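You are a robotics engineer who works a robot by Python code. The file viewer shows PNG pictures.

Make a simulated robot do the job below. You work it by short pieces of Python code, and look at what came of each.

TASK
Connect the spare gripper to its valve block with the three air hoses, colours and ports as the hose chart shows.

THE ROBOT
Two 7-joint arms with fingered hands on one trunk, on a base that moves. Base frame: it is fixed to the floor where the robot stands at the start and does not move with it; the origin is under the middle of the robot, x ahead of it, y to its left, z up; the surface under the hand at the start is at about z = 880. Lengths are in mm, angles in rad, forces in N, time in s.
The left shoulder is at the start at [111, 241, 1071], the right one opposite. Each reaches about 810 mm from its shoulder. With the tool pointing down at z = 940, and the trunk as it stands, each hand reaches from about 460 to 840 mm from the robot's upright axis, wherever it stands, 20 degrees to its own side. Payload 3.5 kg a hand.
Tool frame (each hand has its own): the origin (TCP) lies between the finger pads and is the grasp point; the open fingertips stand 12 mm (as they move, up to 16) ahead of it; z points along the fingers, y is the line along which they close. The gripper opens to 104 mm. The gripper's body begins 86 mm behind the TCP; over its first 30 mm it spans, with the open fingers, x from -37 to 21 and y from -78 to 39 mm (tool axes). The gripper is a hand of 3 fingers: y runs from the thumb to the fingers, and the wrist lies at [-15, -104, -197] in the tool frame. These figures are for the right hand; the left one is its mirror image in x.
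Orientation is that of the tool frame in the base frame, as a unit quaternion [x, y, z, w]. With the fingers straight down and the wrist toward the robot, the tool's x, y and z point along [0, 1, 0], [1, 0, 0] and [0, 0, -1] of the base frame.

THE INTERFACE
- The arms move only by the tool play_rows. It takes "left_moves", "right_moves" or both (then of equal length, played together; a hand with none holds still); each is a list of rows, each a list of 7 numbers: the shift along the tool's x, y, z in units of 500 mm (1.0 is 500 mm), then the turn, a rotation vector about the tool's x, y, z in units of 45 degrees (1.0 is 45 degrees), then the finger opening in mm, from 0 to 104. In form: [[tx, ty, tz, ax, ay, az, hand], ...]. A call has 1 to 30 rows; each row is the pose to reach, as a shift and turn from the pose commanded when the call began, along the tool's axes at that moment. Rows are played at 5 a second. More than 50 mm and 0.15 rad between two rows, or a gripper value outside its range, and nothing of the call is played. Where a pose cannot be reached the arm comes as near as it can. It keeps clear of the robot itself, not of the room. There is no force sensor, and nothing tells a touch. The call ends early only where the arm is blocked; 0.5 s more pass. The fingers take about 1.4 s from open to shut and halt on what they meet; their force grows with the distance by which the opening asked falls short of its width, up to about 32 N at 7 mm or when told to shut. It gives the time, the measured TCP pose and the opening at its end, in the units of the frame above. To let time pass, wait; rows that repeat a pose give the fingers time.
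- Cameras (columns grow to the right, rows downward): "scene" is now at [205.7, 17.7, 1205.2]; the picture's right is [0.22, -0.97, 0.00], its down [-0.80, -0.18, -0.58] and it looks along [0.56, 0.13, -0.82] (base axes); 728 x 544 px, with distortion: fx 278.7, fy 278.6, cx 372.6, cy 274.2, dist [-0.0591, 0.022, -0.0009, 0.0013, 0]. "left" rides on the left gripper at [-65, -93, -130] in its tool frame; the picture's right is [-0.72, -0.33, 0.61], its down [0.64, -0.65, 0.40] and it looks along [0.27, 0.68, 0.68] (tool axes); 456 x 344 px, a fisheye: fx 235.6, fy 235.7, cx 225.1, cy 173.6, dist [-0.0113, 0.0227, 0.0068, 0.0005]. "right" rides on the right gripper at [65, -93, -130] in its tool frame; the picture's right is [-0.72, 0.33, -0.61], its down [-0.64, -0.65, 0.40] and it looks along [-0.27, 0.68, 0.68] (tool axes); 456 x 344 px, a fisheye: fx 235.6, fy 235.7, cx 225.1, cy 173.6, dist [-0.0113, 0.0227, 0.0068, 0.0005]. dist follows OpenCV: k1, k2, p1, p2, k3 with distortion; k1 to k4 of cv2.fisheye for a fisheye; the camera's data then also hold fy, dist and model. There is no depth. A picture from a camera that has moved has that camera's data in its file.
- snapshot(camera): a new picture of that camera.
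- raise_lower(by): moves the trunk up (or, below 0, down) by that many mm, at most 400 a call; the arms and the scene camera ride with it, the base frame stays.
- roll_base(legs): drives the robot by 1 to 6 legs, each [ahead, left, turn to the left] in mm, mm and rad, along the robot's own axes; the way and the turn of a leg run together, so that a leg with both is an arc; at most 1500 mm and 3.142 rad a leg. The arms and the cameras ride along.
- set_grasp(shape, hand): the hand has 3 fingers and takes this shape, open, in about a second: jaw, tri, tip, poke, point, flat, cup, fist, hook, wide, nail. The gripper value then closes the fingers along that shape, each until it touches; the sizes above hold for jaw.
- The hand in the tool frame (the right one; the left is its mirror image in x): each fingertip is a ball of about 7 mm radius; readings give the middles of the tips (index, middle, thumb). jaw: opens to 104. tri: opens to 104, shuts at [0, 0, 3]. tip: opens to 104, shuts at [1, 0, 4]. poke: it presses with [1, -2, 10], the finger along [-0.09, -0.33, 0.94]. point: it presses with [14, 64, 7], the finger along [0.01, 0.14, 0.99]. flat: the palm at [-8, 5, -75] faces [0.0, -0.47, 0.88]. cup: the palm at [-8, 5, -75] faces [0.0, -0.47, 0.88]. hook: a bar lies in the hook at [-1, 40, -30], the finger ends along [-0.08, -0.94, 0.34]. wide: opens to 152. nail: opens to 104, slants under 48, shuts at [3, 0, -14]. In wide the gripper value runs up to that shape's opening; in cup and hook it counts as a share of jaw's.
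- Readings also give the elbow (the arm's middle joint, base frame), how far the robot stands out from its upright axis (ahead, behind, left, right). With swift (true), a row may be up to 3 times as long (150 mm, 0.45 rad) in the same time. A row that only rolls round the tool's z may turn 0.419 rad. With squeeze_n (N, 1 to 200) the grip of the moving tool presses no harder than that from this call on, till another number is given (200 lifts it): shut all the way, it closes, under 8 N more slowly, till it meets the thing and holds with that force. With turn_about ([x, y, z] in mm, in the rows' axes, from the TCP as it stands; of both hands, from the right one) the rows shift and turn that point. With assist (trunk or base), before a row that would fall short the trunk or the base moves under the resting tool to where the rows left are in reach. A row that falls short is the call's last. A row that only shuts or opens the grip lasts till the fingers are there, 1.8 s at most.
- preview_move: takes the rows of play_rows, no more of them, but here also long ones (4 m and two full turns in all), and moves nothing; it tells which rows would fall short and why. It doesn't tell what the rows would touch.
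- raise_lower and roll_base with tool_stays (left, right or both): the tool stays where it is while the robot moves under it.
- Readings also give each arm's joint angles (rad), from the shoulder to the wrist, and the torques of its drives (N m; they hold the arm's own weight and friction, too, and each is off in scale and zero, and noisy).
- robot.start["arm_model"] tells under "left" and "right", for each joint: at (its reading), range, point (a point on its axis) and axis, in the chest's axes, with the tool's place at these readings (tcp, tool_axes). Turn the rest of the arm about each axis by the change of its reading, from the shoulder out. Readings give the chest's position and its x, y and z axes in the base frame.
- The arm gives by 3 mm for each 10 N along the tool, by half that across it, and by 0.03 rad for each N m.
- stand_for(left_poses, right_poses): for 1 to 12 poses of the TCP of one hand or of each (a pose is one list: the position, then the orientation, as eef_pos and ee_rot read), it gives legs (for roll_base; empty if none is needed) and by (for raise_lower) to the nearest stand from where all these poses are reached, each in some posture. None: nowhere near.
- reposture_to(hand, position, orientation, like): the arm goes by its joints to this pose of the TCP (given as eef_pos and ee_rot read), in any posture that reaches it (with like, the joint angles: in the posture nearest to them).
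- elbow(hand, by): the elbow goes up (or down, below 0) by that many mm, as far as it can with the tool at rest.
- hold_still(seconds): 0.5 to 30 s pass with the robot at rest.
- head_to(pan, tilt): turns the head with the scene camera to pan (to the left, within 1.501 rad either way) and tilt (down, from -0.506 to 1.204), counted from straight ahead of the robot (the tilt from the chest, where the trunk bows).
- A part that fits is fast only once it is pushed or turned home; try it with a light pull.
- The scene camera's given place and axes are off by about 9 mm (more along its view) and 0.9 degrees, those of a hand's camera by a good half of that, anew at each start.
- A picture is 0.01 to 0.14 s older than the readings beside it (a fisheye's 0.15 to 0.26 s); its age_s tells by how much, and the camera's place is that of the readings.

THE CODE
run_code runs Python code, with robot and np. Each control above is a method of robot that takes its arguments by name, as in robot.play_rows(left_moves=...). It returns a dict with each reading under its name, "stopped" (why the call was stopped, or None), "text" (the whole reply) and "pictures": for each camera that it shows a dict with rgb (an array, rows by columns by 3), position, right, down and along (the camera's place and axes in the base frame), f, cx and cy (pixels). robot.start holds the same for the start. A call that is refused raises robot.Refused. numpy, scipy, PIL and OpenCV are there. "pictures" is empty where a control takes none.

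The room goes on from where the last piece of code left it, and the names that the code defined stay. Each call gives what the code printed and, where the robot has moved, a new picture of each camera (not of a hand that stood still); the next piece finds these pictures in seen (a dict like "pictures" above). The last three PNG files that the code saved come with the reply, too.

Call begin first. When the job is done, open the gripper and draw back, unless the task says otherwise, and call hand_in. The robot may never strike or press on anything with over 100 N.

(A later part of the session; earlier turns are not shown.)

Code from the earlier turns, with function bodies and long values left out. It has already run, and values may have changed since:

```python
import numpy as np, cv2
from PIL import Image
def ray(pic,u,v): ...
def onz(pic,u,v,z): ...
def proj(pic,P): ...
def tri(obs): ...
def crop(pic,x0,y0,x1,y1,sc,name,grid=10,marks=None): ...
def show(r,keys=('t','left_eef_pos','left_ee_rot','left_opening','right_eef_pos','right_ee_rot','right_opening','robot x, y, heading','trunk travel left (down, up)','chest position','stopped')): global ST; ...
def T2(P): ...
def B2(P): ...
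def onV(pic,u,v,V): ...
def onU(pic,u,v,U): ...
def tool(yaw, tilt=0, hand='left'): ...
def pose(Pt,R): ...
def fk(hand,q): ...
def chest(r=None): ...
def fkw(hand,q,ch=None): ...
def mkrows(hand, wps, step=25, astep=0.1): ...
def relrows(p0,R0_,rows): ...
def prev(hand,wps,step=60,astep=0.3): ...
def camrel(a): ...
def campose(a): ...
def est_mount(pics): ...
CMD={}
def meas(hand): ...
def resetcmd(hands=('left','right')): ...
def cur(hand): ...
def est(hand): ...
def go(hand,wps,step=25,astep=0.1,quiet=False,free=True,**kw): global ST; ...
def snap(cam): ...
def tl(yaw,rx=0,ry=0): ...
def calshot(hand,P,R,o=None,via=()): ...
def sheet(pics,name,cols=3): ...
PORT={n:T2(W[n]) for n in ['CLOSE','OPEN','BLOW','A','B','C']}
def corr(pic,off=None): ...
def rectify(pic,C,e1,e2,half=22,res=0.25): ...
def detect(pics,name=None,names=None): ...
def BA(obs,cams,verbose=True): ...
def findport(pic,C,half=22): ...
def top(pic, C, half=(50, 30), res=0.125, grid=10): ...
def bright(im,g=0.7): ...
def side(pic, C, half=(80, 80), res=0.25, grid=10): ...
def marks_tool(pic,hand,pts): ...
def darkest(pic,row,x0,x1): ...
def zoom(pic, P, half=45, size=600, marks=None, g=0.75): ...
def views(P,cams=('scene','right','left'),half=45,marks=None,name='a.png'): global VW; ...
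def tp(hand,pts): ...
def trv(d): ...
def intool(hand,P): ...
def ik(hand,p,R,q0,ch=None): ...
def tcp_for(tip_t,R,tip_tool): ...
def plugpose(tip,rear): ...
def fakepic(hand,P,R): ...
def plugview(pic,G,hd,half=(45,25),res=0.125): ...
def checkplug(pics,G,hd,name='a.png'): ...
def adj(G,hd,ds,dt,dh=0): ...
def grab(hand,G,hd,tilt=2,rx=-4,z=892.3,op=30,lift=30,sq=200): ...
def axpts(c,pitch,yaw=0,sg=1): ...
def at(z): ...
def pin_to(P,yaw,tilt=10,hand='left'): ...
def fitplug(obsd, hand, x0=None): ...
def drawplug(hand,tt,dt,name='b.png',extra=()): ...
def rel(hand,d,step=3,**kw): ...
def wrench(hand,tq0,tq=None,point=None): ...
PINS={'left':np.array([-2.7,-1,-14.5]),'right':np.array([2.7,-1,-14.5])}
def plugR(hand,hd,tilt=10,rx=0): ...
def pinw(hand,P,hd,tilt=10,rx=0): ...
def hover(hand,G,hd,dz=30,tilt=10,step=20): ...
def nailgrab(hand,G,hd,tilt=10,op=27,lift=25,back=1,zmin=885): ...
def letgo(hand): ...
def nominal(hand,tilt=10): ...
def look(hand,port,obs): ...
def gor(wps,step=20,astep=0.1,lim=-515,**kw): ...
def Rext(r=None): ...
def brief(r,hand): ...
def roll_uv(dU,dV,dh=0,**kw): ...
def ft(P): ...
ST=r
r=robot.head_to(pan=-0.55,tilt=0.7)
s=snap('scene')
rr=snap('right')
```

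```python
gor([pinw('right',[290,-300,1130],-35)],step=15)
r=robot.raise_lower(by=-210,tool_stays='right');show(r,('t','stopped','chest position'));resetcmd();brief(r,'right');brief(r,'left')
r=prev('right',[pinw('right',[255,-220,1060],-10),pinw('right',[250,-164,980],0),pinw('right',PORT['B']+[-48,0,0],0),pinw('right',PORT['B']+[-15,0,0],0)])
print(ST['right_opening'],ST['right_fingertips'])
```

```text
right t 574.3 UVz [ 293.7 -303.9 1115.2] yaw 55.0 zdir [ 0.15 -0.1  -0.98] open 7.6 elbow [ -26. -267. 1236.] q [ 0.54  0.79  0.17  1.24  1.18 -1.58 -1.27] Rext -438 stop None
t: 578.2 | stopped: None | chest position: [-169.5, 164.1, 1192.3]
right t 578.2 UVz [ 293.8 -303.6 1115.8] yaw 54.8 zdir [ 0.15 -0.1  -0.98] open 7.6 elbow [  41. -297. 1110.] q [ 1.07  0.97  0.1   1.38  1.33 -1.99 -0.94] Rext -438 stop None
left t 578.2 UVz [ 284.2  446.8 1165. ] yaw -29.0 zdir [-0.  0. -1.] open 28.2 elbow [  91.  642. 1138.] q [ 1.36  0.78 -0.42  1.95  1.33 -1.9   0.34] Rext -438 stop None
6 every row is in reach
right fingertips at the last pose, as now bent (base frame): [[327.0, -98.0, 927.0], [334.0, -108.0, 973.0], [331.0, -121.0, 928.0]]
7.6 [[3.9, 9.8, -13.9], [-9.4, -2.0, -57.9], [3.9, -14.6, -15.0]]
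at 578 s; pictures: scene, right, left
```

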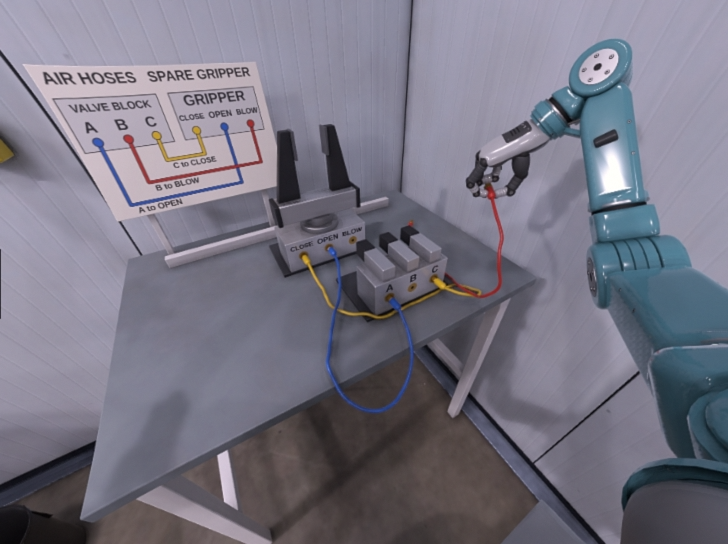

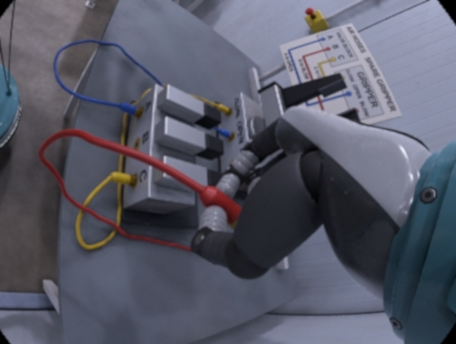

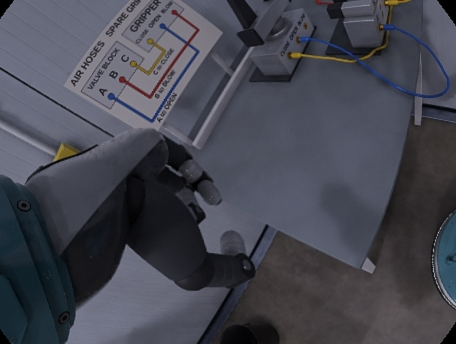

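```python
gor([pinw('right',[255,-220,1060],-10),pinw('right',[255,-164,975],0)],step=15)
print(ST['right_opening'],ST['right_fingertips'])
wl=[([340,250,1100],tl(-55,-6),28),([392,60,1030],tl(-75,-12),28),([392,15,990],tl(-75,-12),28)]
r=prev('left',wl)
s=snap('scene');crop(s,300,180,560,440,3,'a.png',grid=20)
```

```text
right t 585.2 UVz [ 260.  -161.2  962. ] yaw 90.1 zdir [ 0.17  0.   -0.99] open 8.1 elbow [ -15. -300. 1051.] q [ 0.58  1.   -0.1   1.74  1.68 -1.66 -1.24] Rext -376 stop None
8.1 [[3.2, 11.0, -13.5], [-9.4, -2.0, -57.9], [3.7, -14.0, -15.4]]
10 every row is in reach
left fingertips at the last pose, as now bent (base frame): [[389.0, 66.0, 1008.0], [385.0, 98.0, 1035.0], [371.0, 104.0, 1000.0]]
at 585 s; pictures: scene, right, a.png
```

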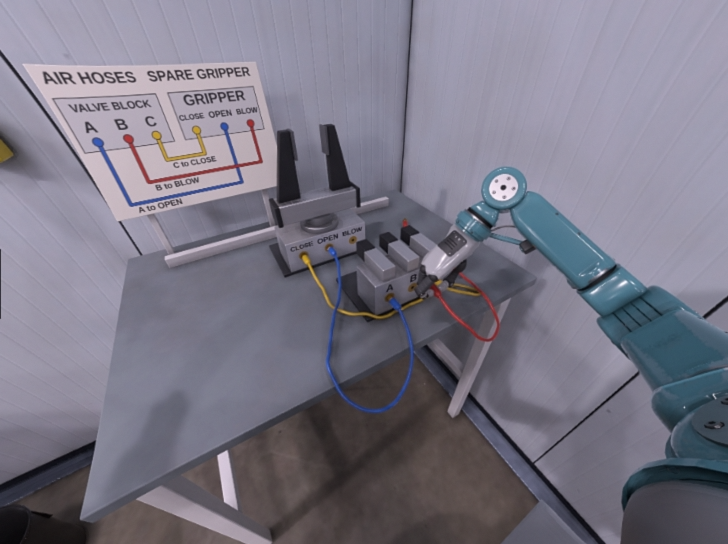

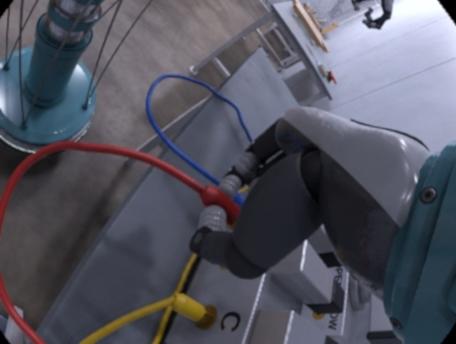

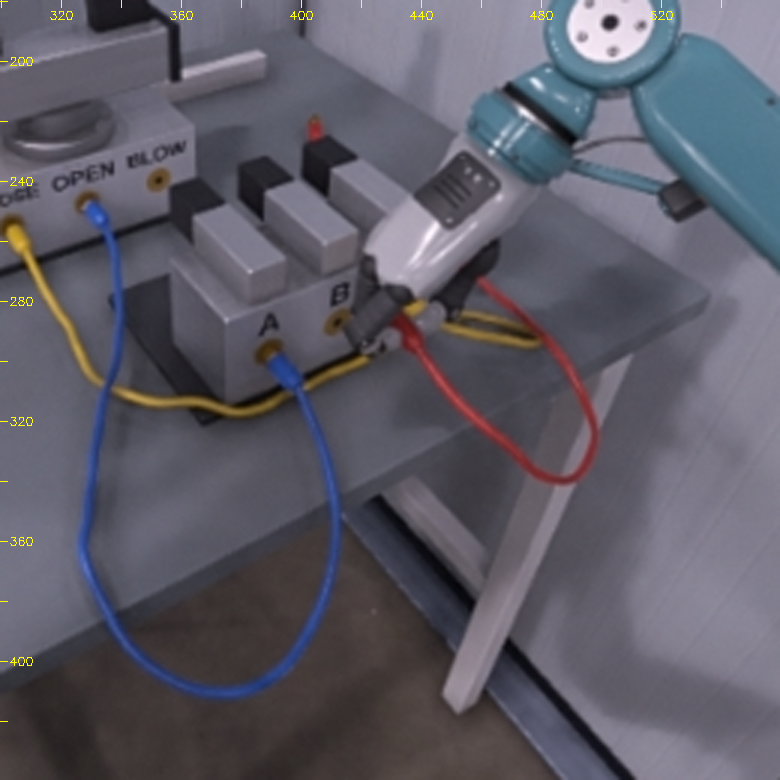

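```python
go('left',wl,step=30)
gor([pinw('right',PORT['B']+[-55,0,15],0),pinw('right',PORT['B']+[-50,0,0],0)],step=8)
print(ST['right_opening'],ST['right_fingertips'])
ST.update(robot.hold_still(seconds=0.5))
PIN=PINS['right']
views(PORT['B']+[-30,0,0],('scene','right','left'),half=45,marks=[PORT['B']])
tt,dt=nominal('right');drawplug('right',tt,dt)
```

```text
left t 589.3 UVz [392.2  15.4 989. ] yaw -74.9 zdir [ 0.06 -0.2  -0.98] open 28.2 elbow [ 164.  348. 1137.] q [ 1.5  -0.22 -1.14  0.72  1.5  -0.96 -0.58] Rext -377 stop None
   cmd [392.2  14.7 989.5] meas [392.4  14.4 989.1]
right t 592.6 UVz [ 276.5 -163.1  915. ] yaw 89.8 zdir [ 0.17 -0.   -0.99] open 8.0 elbow [ -11. -288. 1034.] q [ 0.57  0.94 -0.16  1.64  1.6  -1.6  -1.34] Rext -365 stop None
8.0 [[3.2, 11.0, -13.5], [-9.4, -2.0, -57.9], [3.4, -13.5, -14.8]]
at 593 s; pictures: scene, right, left, a.png, b.png
```

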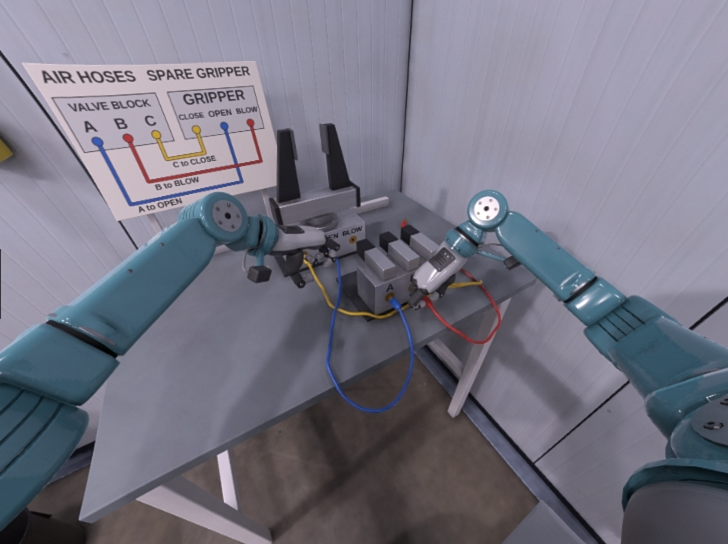

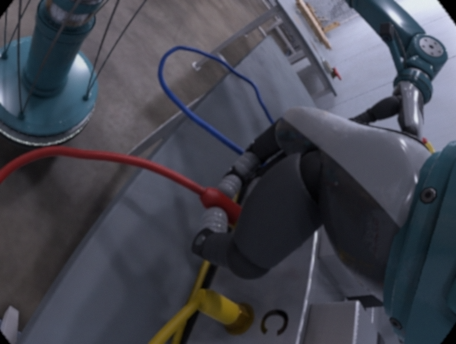

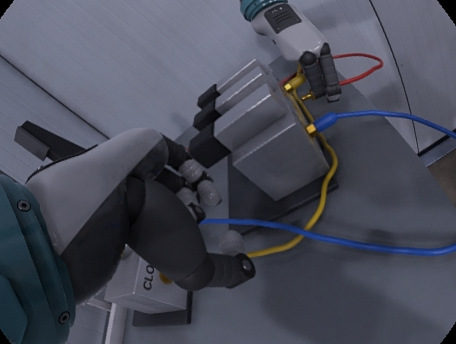

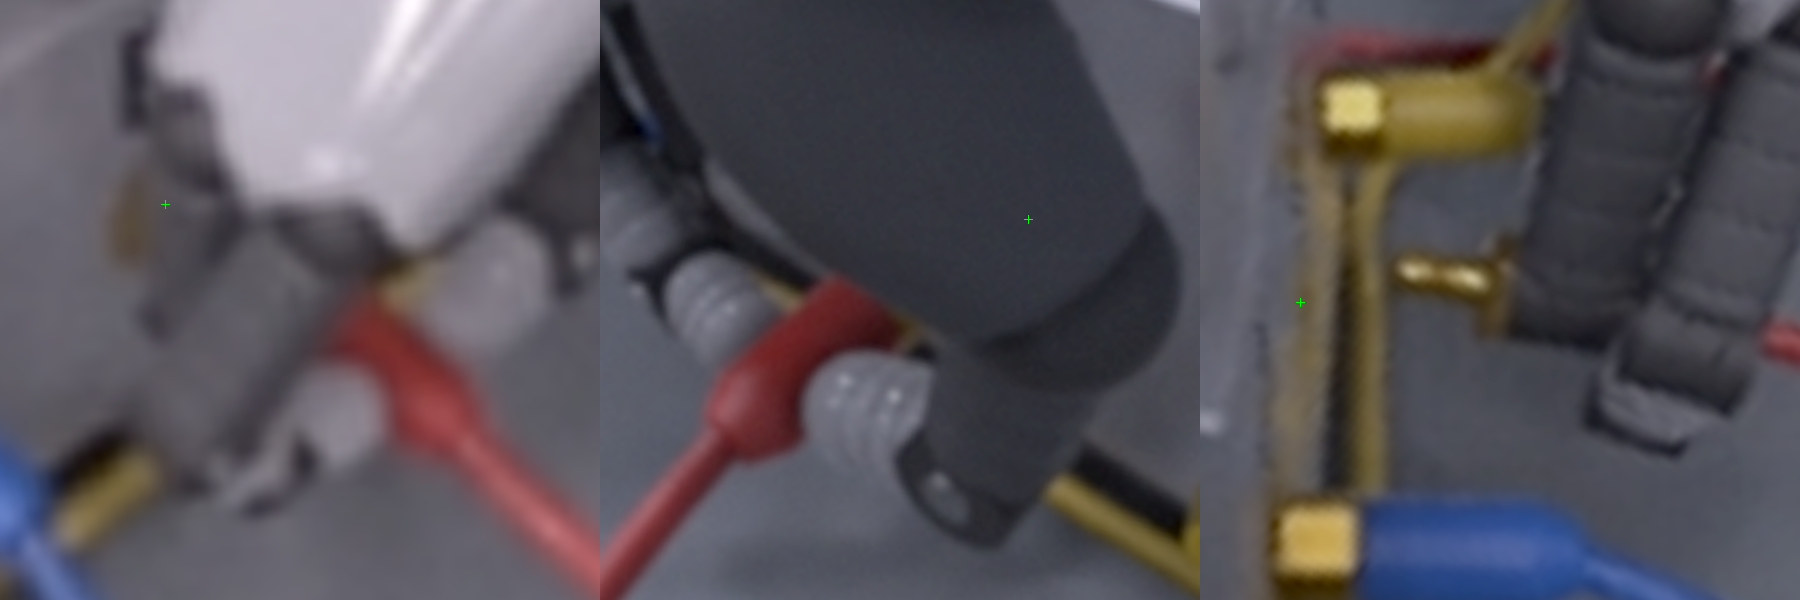

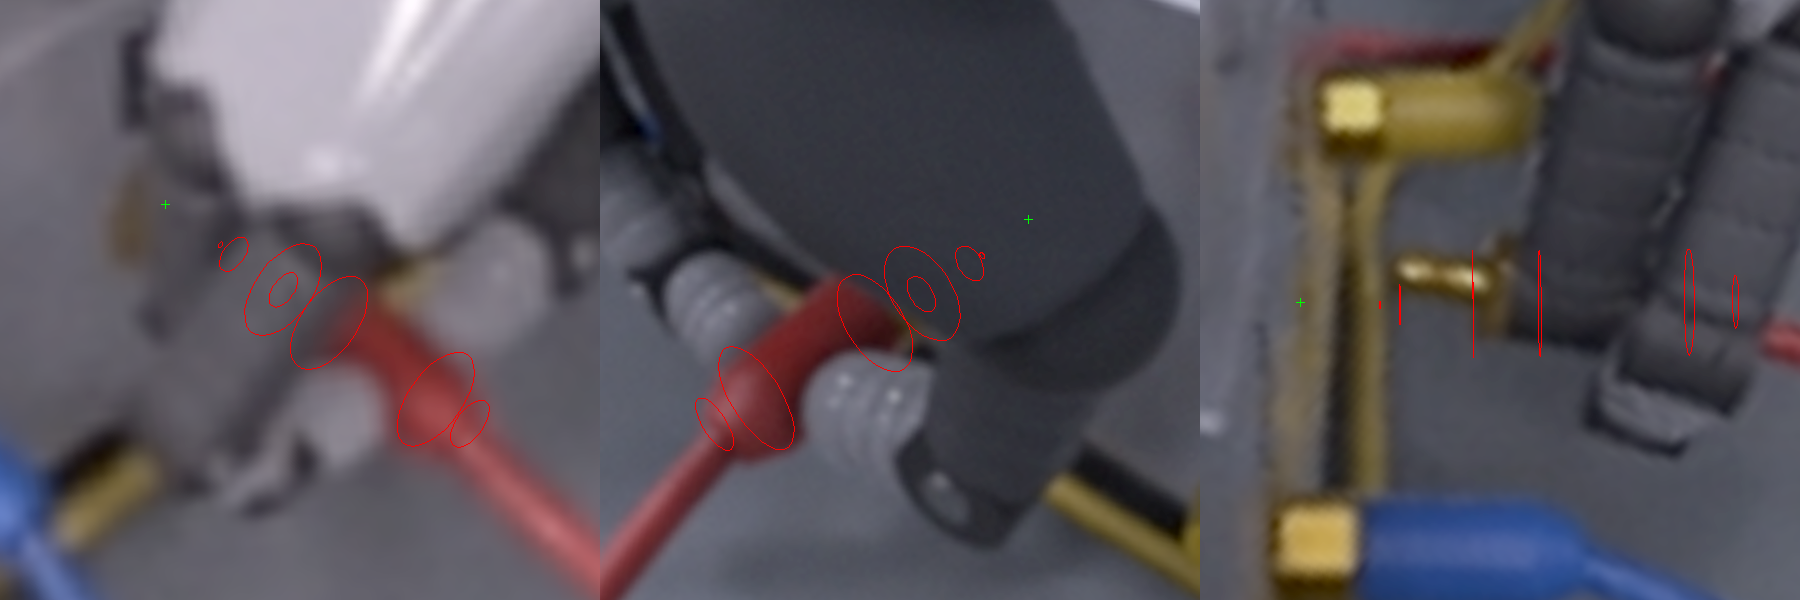

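```python
tt,dt=fitplug({'left':[(0,197,269),(14,287,281),(None,575,340)],'right':[(53.5,125,435),(None,170,397),(None,262,305)]},'right')
drawplug('right',tt,dt)
# finer views
a=VW['left'][0]
im,topx,topic=zoom(a,PORT['B']+[-20,0,0],60,900,marks=[PORT['A'],PORT['B'],PORT['C'],PORT['A']+[-39.5,0,0],PORT['C']+[-39.5,0,0]]);Image.fromarray(im).save('a.png')
```

```text
tip [ 307.6 -160.5  937.4] +- [0.3 1.  0.6] yaw,pitch [ 3.9 15.1] +- [1.3 0.9] res [-2.  -1.1 -1.3  0.6  0.9 -2.2  3.5 -0.6 -1. ]
in tool [-34.3   2.9 -17.3] [-0.993  0.069 -0.091]
at 593 s; pictures: b.png, a.png
```

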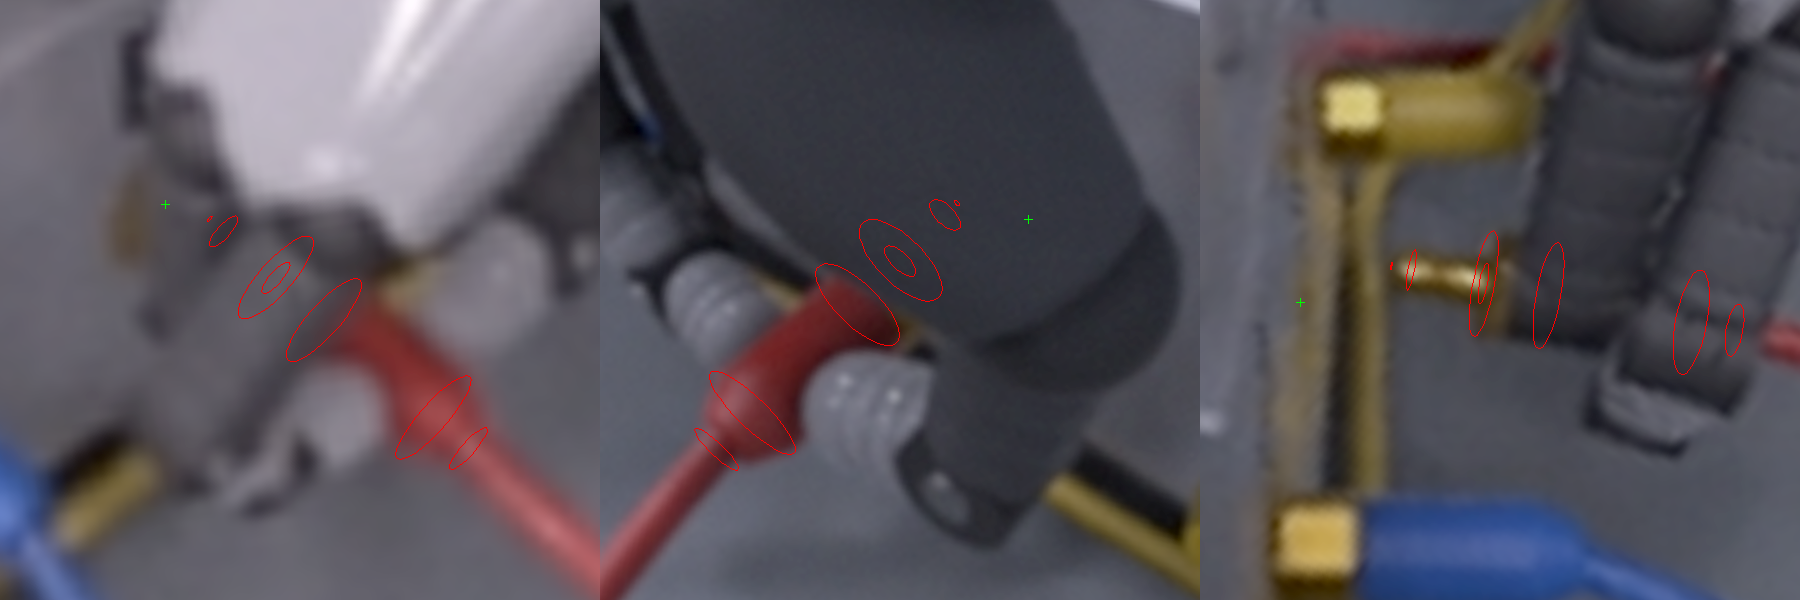

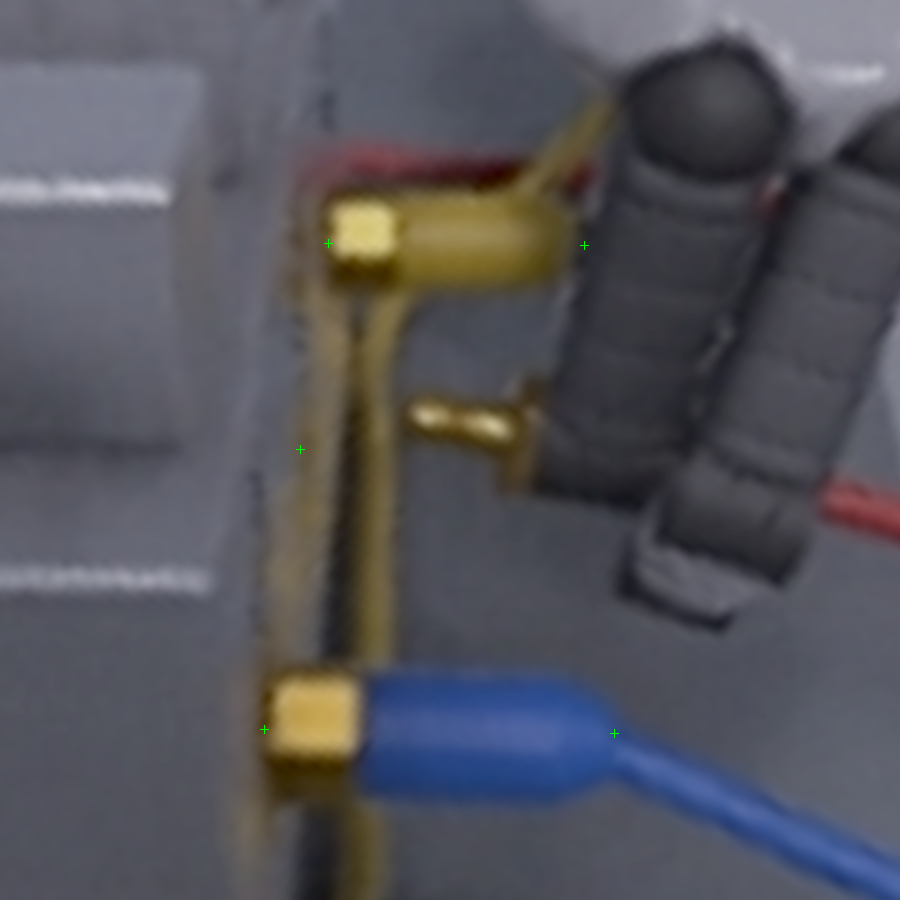

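```python
R=plugR('right',-3,3)
go('right',[(tcp_for(PORT['B']+[-7,0,0],R,tt),R)],step=4,astep=0.04)
ST.update(robot.hold_still(seconds=0.5))
print(ST['right_opening'],ST['right_fingertips'])
views(PORT['B']+[-30,0,0],('scene','right','left'),half=45,marks=[PORT['B']])
drawplug('right',tt,dt)
```

```text
right t 594.4 UVz [ 281.3 -165.6  911.3] yaw 86.8 zdir [ 0.05  0.   -1.  ] open 8.1 elbow [   8. -282. 1038.] q [ 0.68  0.9  -0.23  1.52  1.59 -1.68 -1.27] Rext -356 stop None
   cmd [ 281.2 -165.3  910.2] meas [ 281.7 -165.7  910.5]
8.1 [[4.7, 10.1, -13.3], [-9.4, -2.0, -57.9], [3.4, -13.5, -14.8]]
at 595 s; pictures: scene, right, a.png, b.png
```

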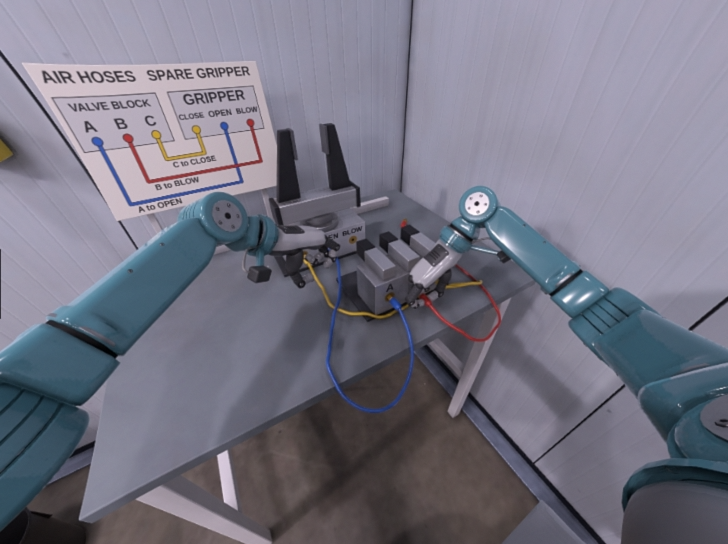

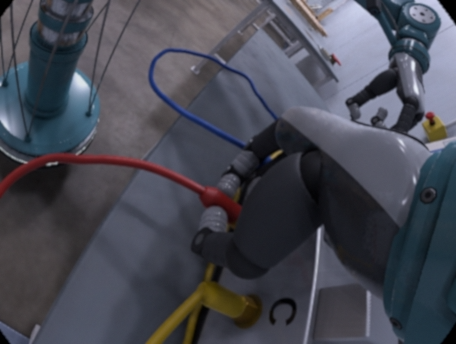

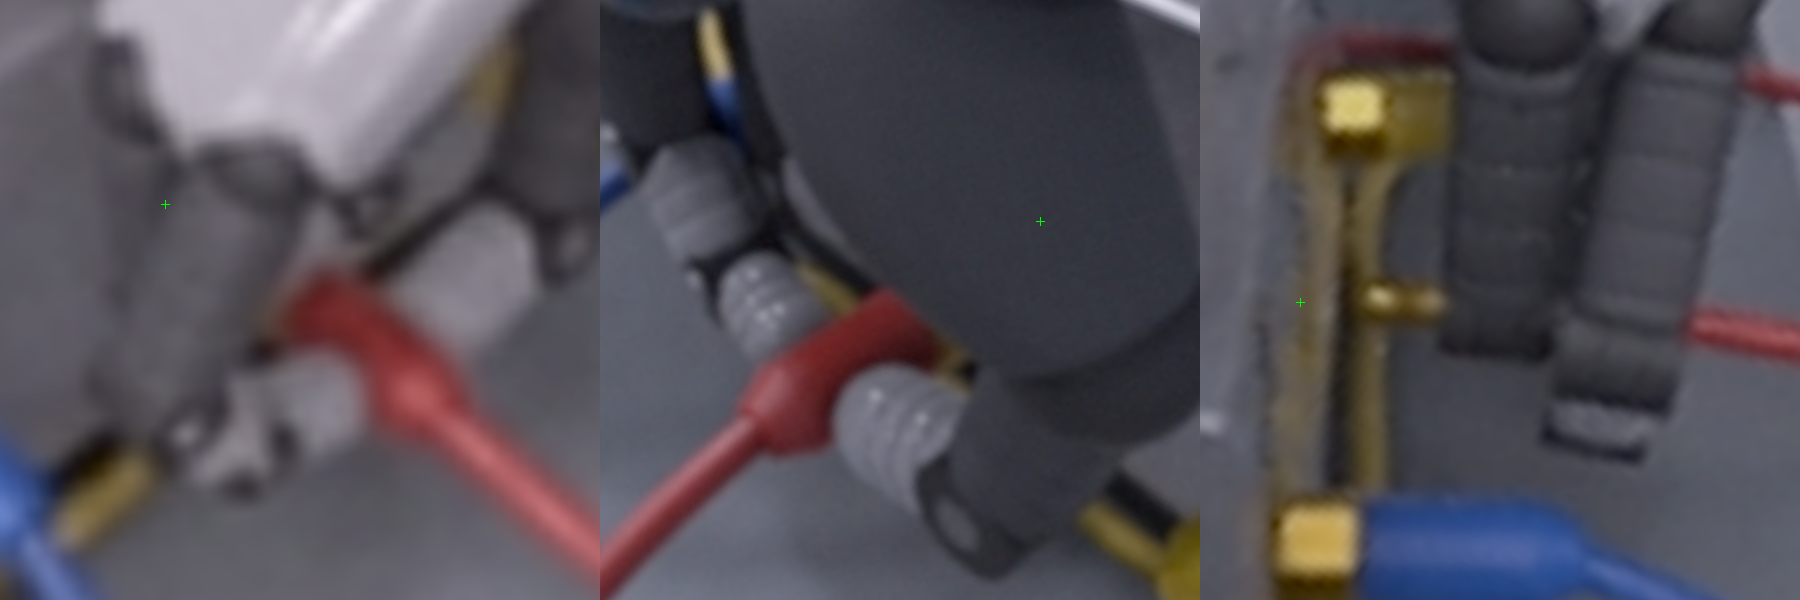

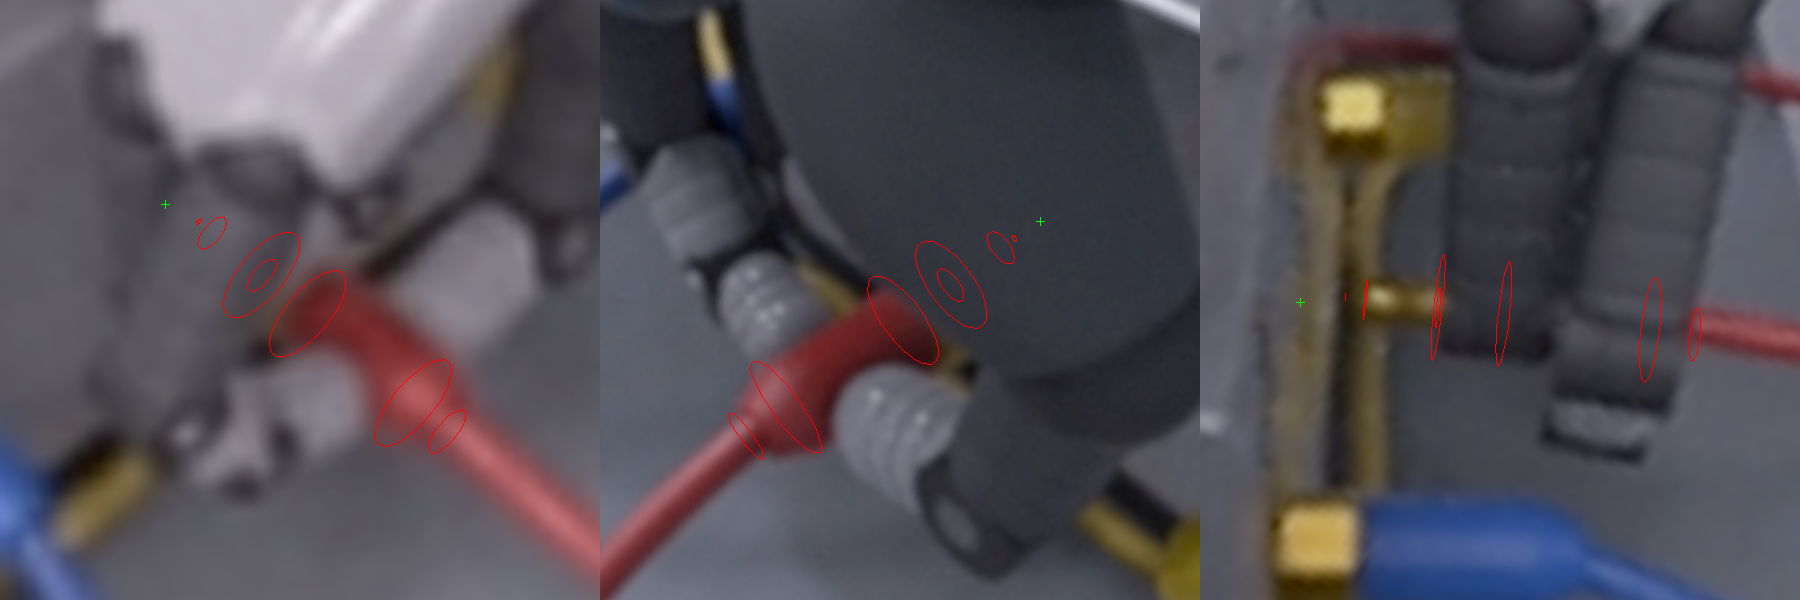

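```python
tt,dt=fitplug({'left':[(0,155,299),(14,243,303),(None,500,326)],'right':[(53.5,150,425),(None,195,395),(None,295,325)]},'right')
go('right',[(tcp_for(PORT['B']+[-5,0,0],R,tt),R)],step=4,astep=0.04)
TQ0=list(ST['right_joint torques']);ims=[]
for d in (5,4):
    rel('right',[d,0,0],step=1.5);wrench('right',TQ0,point=PIN);ST.update(robot.hold_still(seconds=0.5));ims.append(look('right','B','left'))
Image.fromarray(np.hstack(ims)).save('a.png');print('tip',tp('right',tt).round(1))
```

```text
tip [ 314.2 -165.2  929.1] +- [0.3 1.1 0.7] yaw,pitch [0.6 6.1] +- [1.4 1. ] res [-2.  -0.5 -0.4  0.5  0.7 -2.3  1.8 -0.1 -0. ]
in tool [-33.7   2.4 -16.9] [-0.997  0.065 -0.052]
right t 595.4 UVz [ 284.3 -165.   911.2] yaw 86.9 zdir [ 0.05  0.   -1.  ] open 8.1 elbow [  13. -279. 1037.] q [ 0.69  0.9  -0.24  1.51  1.58 -1.68 -1.27] Rext -355 stop None
   cmd [ 283.8 -164.8  910.5] meas [ 284.5 -165.1  910.4]
cmd [ 288.8 -164.8  910.5] meas-cmd [-0.4 -1.  -0.3] open 8.1 [[4.7, 10.1, -13.3], [-9.4, -2.0, -57.9], [3.4, -13.5, -14.8]] tq [10.25, 6.72, 3.98, 2.57, 0.52, 0.1, -0.03]
force by hand (UVz) [ 0.   0.3 -0.2] res [-0.8  0.2  0.4  0.5 -0.   0.2  0.1] | full [2.5  0.05 0.09 0.01 0.46 0.27]
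cmd [ 292.8 -164.8  910.5] meas-cmd [-0.8  0.1 -0.5] open 8.1 [[4.7, 10.1, -13.3], [-9.4, -2.0, -57.9], [2.7, -12.9, -14.9]] tq [10.25, 7.48, 4.65, 2.79, 0.23, 0.63, -0.03]
force by hand (UVz) [ 2.5 -0.7  0.2] res [ 1.1 -0.9 -0.1 -1.   0.4 -0.8 -1.9] | full [-1.91  0.13 -0.2  -0.12 -0.81 -0.55]
tip [ 325.2 -164.1  929. ]
at 599 s; pictures: scene, right, a.png
```

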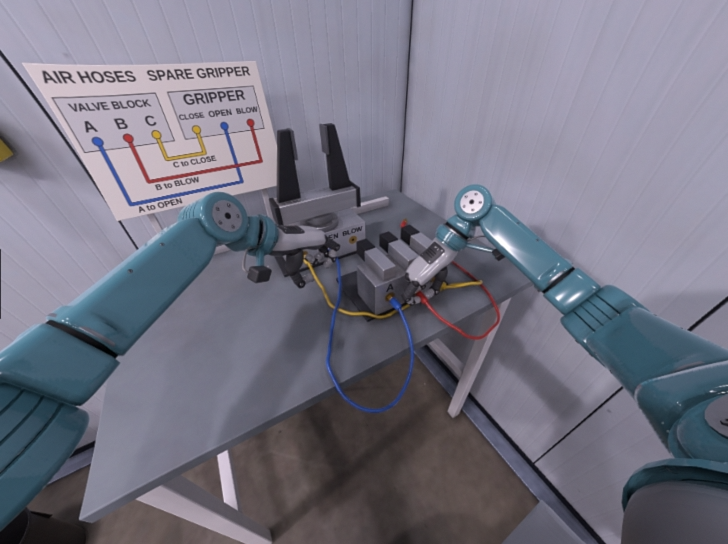

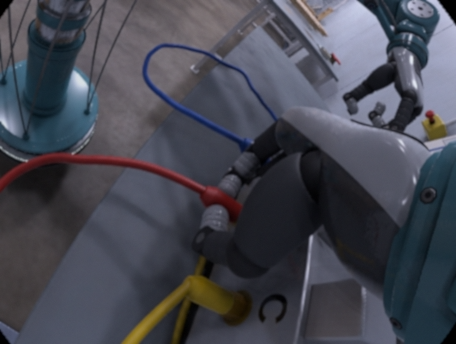

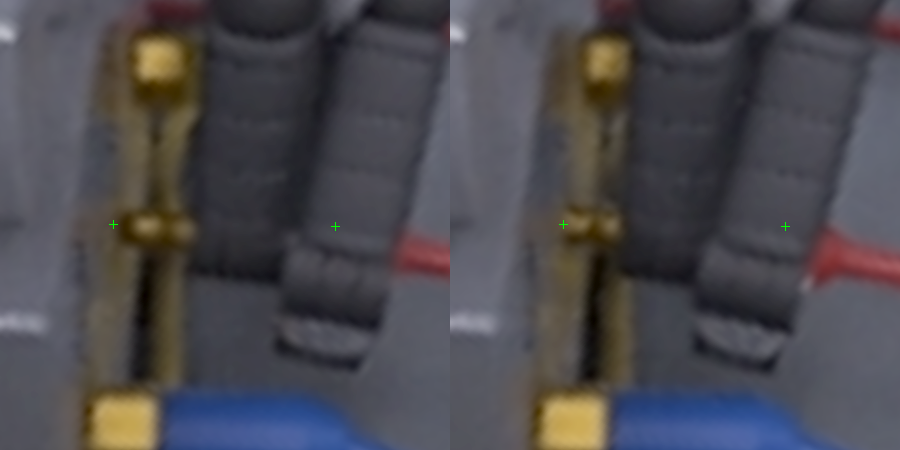

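```python
ims=[]
rel('right',[2,0,2],step=1.5);wrench('right',TQ0,point=PIN)
rel('right',[1,0,2],step=1.5);wrench('right',TQ0,point=PIN);ST.update(robot.hold_still(seconds=0.5));ims.append(look('right','B','left'))
p_,R_=CMD['right'];Pp=T2(p_+R_.apply(PIN));print('pinch cmd',Pp.round(1))
R2=plugR('right',-3,7)
go('right',[(tcp_for(Pp+[1,0,0.5],R2,PIN),R2)],step=2,astep=0.03,free=False);wrench('right',TQ0,point=PIN)
ST.update(robot.hold_still(seconds=0.5));ims.append(look('right','B','left'));ims.append(look('right','B','right'))
Image.fromarray(np.hstack(ims)).save('a.png');print('pinch',tp('right',PIN).round(1))
```

```text
cmd [ 294.8 -164.8  912.5] meas-cmd [-2.2  0.8 -1.3] open 7.2 [[2.8, 10.0, -14.0], [-9.4, -2.0, -57.9], [3.1, -12.2, -14.9]] tq [11.69, 7.45, 5.0, 2.16, -0.11, 0.82, -0.12]
force by hand (UVz) [ 4.1 -2.2  0.4] res [-1.2  0.7  0.4  0.4  0.5  0.1 -1.3] | full [ 7.56 -2.14  0.96 -0.11  0.66  0.31]
cmd [ 295.8 -164.8  914.5] meas-cmd [-3.3  0.5 -0.9] open 7.1 [[2.8, 10.0, -14.0], [-9.4, -2.0, -57.9], [3.1, -12.2, -14.9]] tq [12.06, 7.73, 5.38, 2.39, -0.1, 0.92, -0.12]
force by hand (UVz) [ 4.5 -2.6  1.4] res [-0.8  0.5  0.3 -0.2  0.7 -0.  -1.5] | full [ 6.44 -2.08  1.95 -0.19  0.37  0.14]
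pinch cmd [ 292.3 -165.6  928.9]
right t 602.5 UVz [ 295.  -163.2  914.3] yaw 87.2 zdir [ 0.12 -0.01 -0.99] open 7.1 elbow [  16. -277. 1035.] q [ 0.69  0.89 -0.23  1.52  1.56 -1.65 -1.31] Rext -354 stop None
   cmd [ 297.8 -164.8  915.3] meas [ 295.6 -164.   913.2]
force by hand (UVz) [ 4.2 -1.5  2.7] res [ 2.4 -2.1 -0.3 -0.2 -0.8 -0.9 -0.2] | full [-2.75 -1.93  1.32  0.29 -1.32 -0.74]
pinch [ 292.1 -165.4  928.3]
at 603 s; pictures: scene, right, a.png
```

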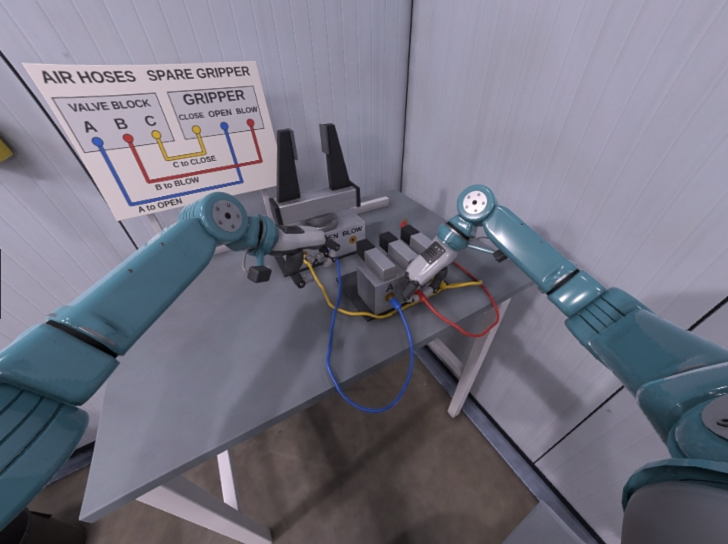

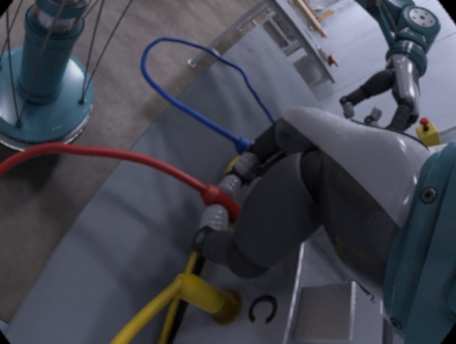

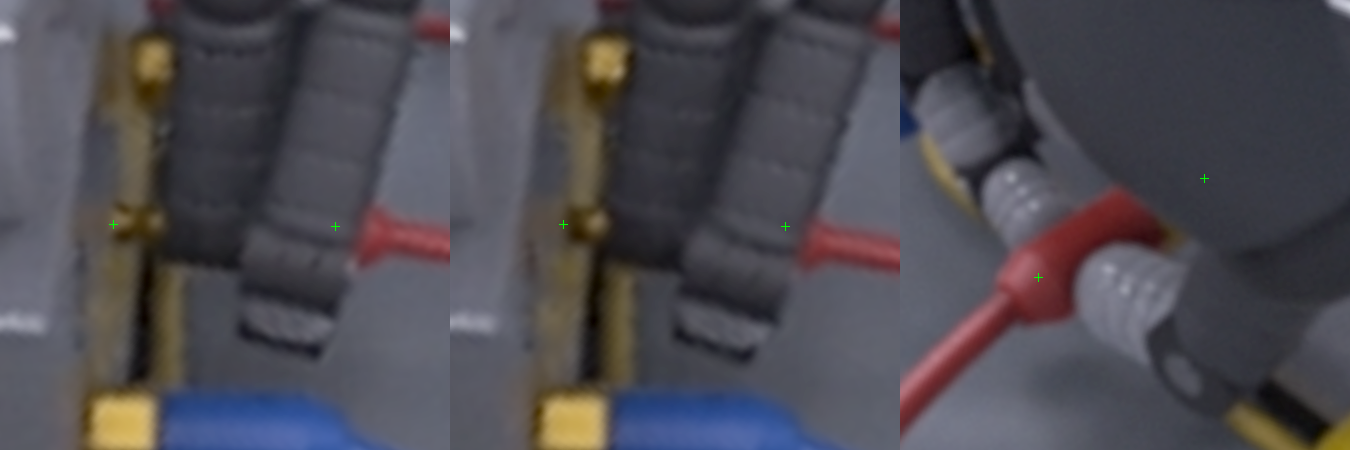

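```python
ims=[]
for d in ([2.5,-0.3,0.7],[2.5,0,0.3],[2,0,0]):
    rel('right',d,step=1.5);F=wrench('right',TQ0,point=PIN);ST.update(robot.hold_still(seconds=0.5));ims.append(look('right','B','left'));print('pinch',tp('right',PIN).round(1))
    if F[0]>22: break
Image.fromarray(np.hstack(ims)).save('a.png');Image.fromarray(look('right','B','right')).save('b.png')
```

```text
cmd [ 300.3 -165.1  916. ] meas-cmd [-3.2  0.5 -1.7] open 7.1 [[2.8, 10.0, -14.0], [-9.4, -2.0, -57.9], [2.8, -11.9, -15.2]] tq [13.36, 7.93, 6.26, 2.27, -0.2, 1.66, -0.27]
force by hand (UVz) [ 8.  -2.8  2.6] res [-0.6  0.1  0.3  0.3  0.   0.1 -0.2] | full [ 9.85 -2.95  2.84 -0.01  0.35  0.19]
pinch [ 294.4 -165.7  929.3]
cmd [ 302.8 -165.1  916.3] meas-cmd [-4.5  1.2 -1. ] open 7.1 [[2.8, 10.0, -14.0], [-9.4, -2.0, -57.9], [2.8, -11.9, -15.2]] tq [14.18, 7.84, 6.87, 2.69, -0.27, 2.5, -0.32]
force by hand (UVz) [11.8 -2.3  3.2] res [ 0.3 -0.6  0.3 -0.8  0.3 -0.4 -1.2] | full [ 9.58 -1.68  3.1  -0.12 -0.4  -0.29]
pinch [ 294.1 -164.7  929.4]
cmd [ 304.8 -165.1  916.3] meas-cmd [-6.1  1.8 -1.4] open 7.8 [[2.8, 10.0, -14.0], [-9.4, -2.0, -57.9], [2.4, -12.6, -15.2]] tq [14.77, 7.23, 6.81, 2.29, -0.48, 2.87, -0.45]
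force by hand (UVz) [14.1 -2.3  2. ] res [-0.8  0.2  0.5  0.   0.1  0.2  0.3] | full [15.99 -2.19  2.4  -0.08  0.37  0.22]
pinch [ 294.4 -164.1  929. ]
at 607 s; pictures: scene, right, a.png, b.png
```

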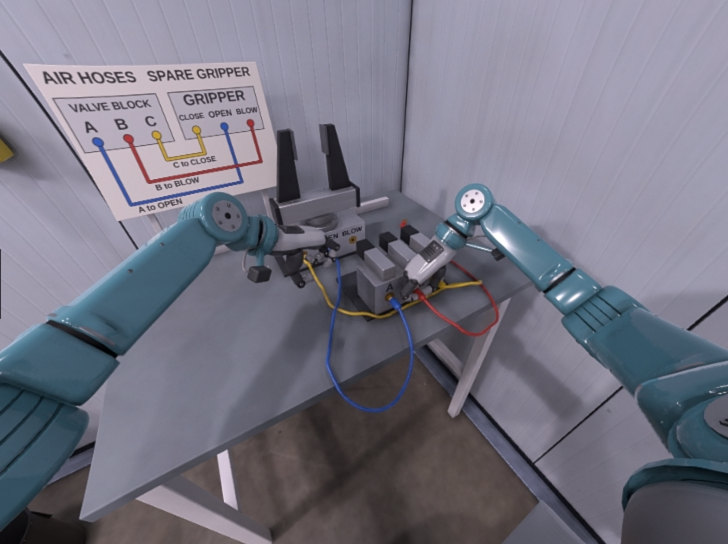

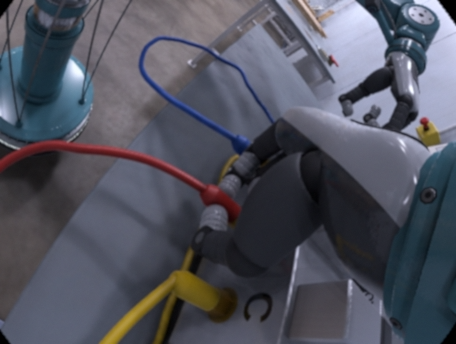

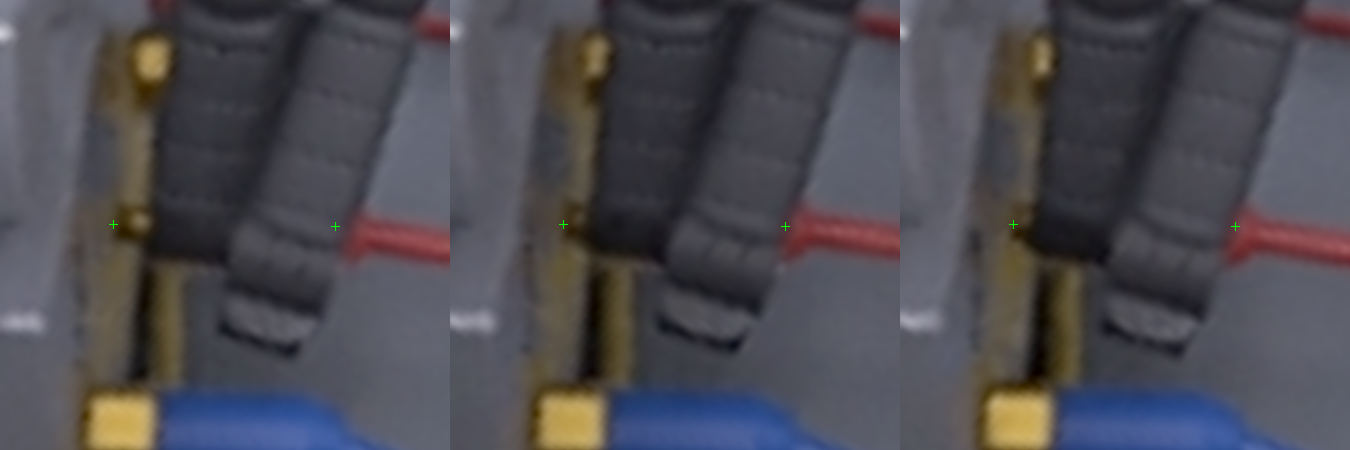

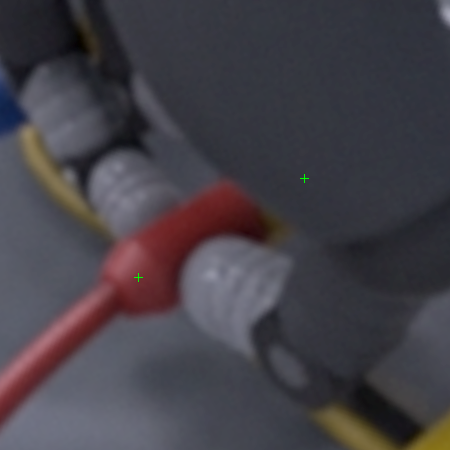

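```python
ims=[]
for d in ([0.5,-1.2,0.6],[2,-0.4,0]):
    rel('right',d,step=1.5);F=wrench('right',TQ0,point=PIN);ST.update(robot.hold_still(seconds=0.5));ims.append(look('right','B','left'));print('pinch',tp('right',PIN).round(1))
    if F[0]>22: break
ims.append(look('right','B','right'))
Image.fromarray(np.hstack(ims)).save('a.png')
```

```text
cmd [ 305.3 -166.3  916.9] meas-cmd [-6.   2.5 -1.6] open 7.8 [[3.7, 9.9, -13.8], [-9.4, -2.0, -57.9], [2.9, -11.9, -15.2]] tq [14.31, 9.01, 7.62, 2.15, -0.62, 2.96, -0.43]
force by hand (UVz) [14.2 -4.2  3.4] res [ 1.9 -1.8 -0.2  0.  -0.6 -0.9 -0.8] | full [ 8.76 -4.47  2.3   0.23 -1.03 -0.61]
pinch [ 294.8 -165.2  929.1]
cmd [ 307.3 -166.7  916.9] meas-cmd [-8.   1.2 -1.4] open 7.5 [[3.7, 9.9, -13.8], [-9.4, -2.0, -57.9], [2.9, -11.9, -15.2]] tq [15.9, 8.66, 8.12, 2.27, -0.96, 3.49, -0.51]
force by hand (UVz) [17.2 -5.   3.9] res [ 0.2 -0.4  0.2 -0.9  0.5 -0.3 -1.1] | full [15.27 -4.24  3.89 -0.17 -0.36 -0.26]
pinch [ 295.1 -166.3  929.6]
at 609 s; pictures: scene, a.png
```

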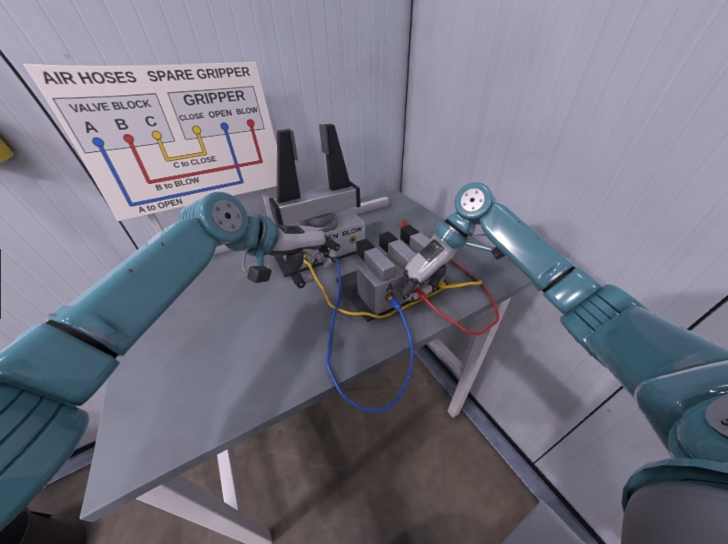

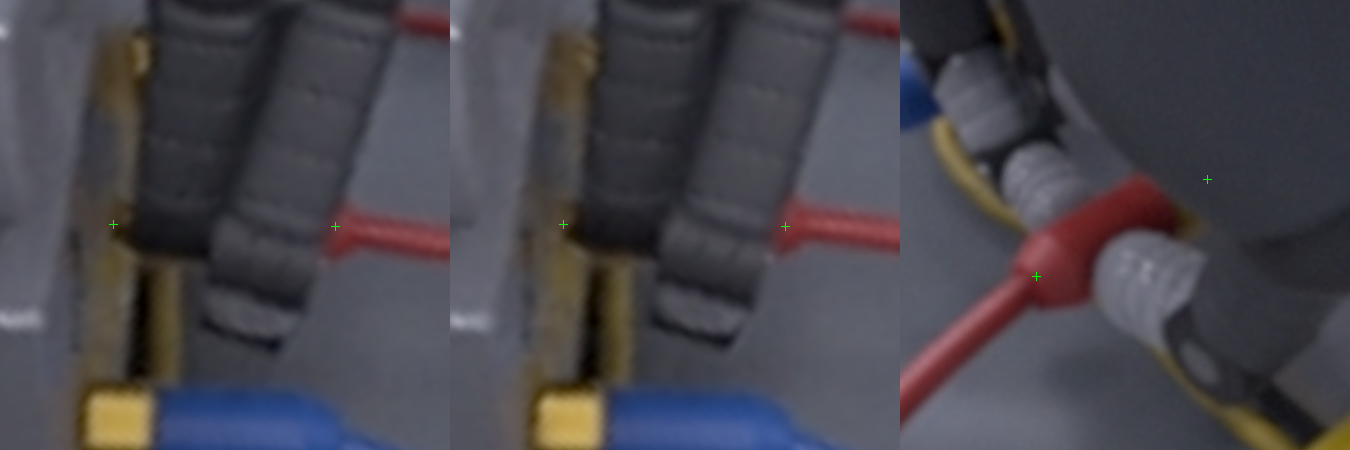

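```python
brief(ST,'right');a=snap('left');b=snap('right');c=snap('scene')
Image.fromarray(np.hstack([zoom(a,[315,-190,990],80,600)[0],zoom(b,[325,-220,1000],60,600)[0],zoom(c,[315,-190,990],80,600)[0]])).save('a.png')
```

```text
right t 608.9 UVz [ 300.2 -165.8  916.3] yaw 87.6 zdir [ 0.11 -0.01 -0.99] open 7.5 elbow [  20. -274. 1040.] q [ 0.72  0.88 -0.25  1.48  1.56 -1.66 -1.32] Rext -350 stop None
at 609 s; pictures: a.png
```

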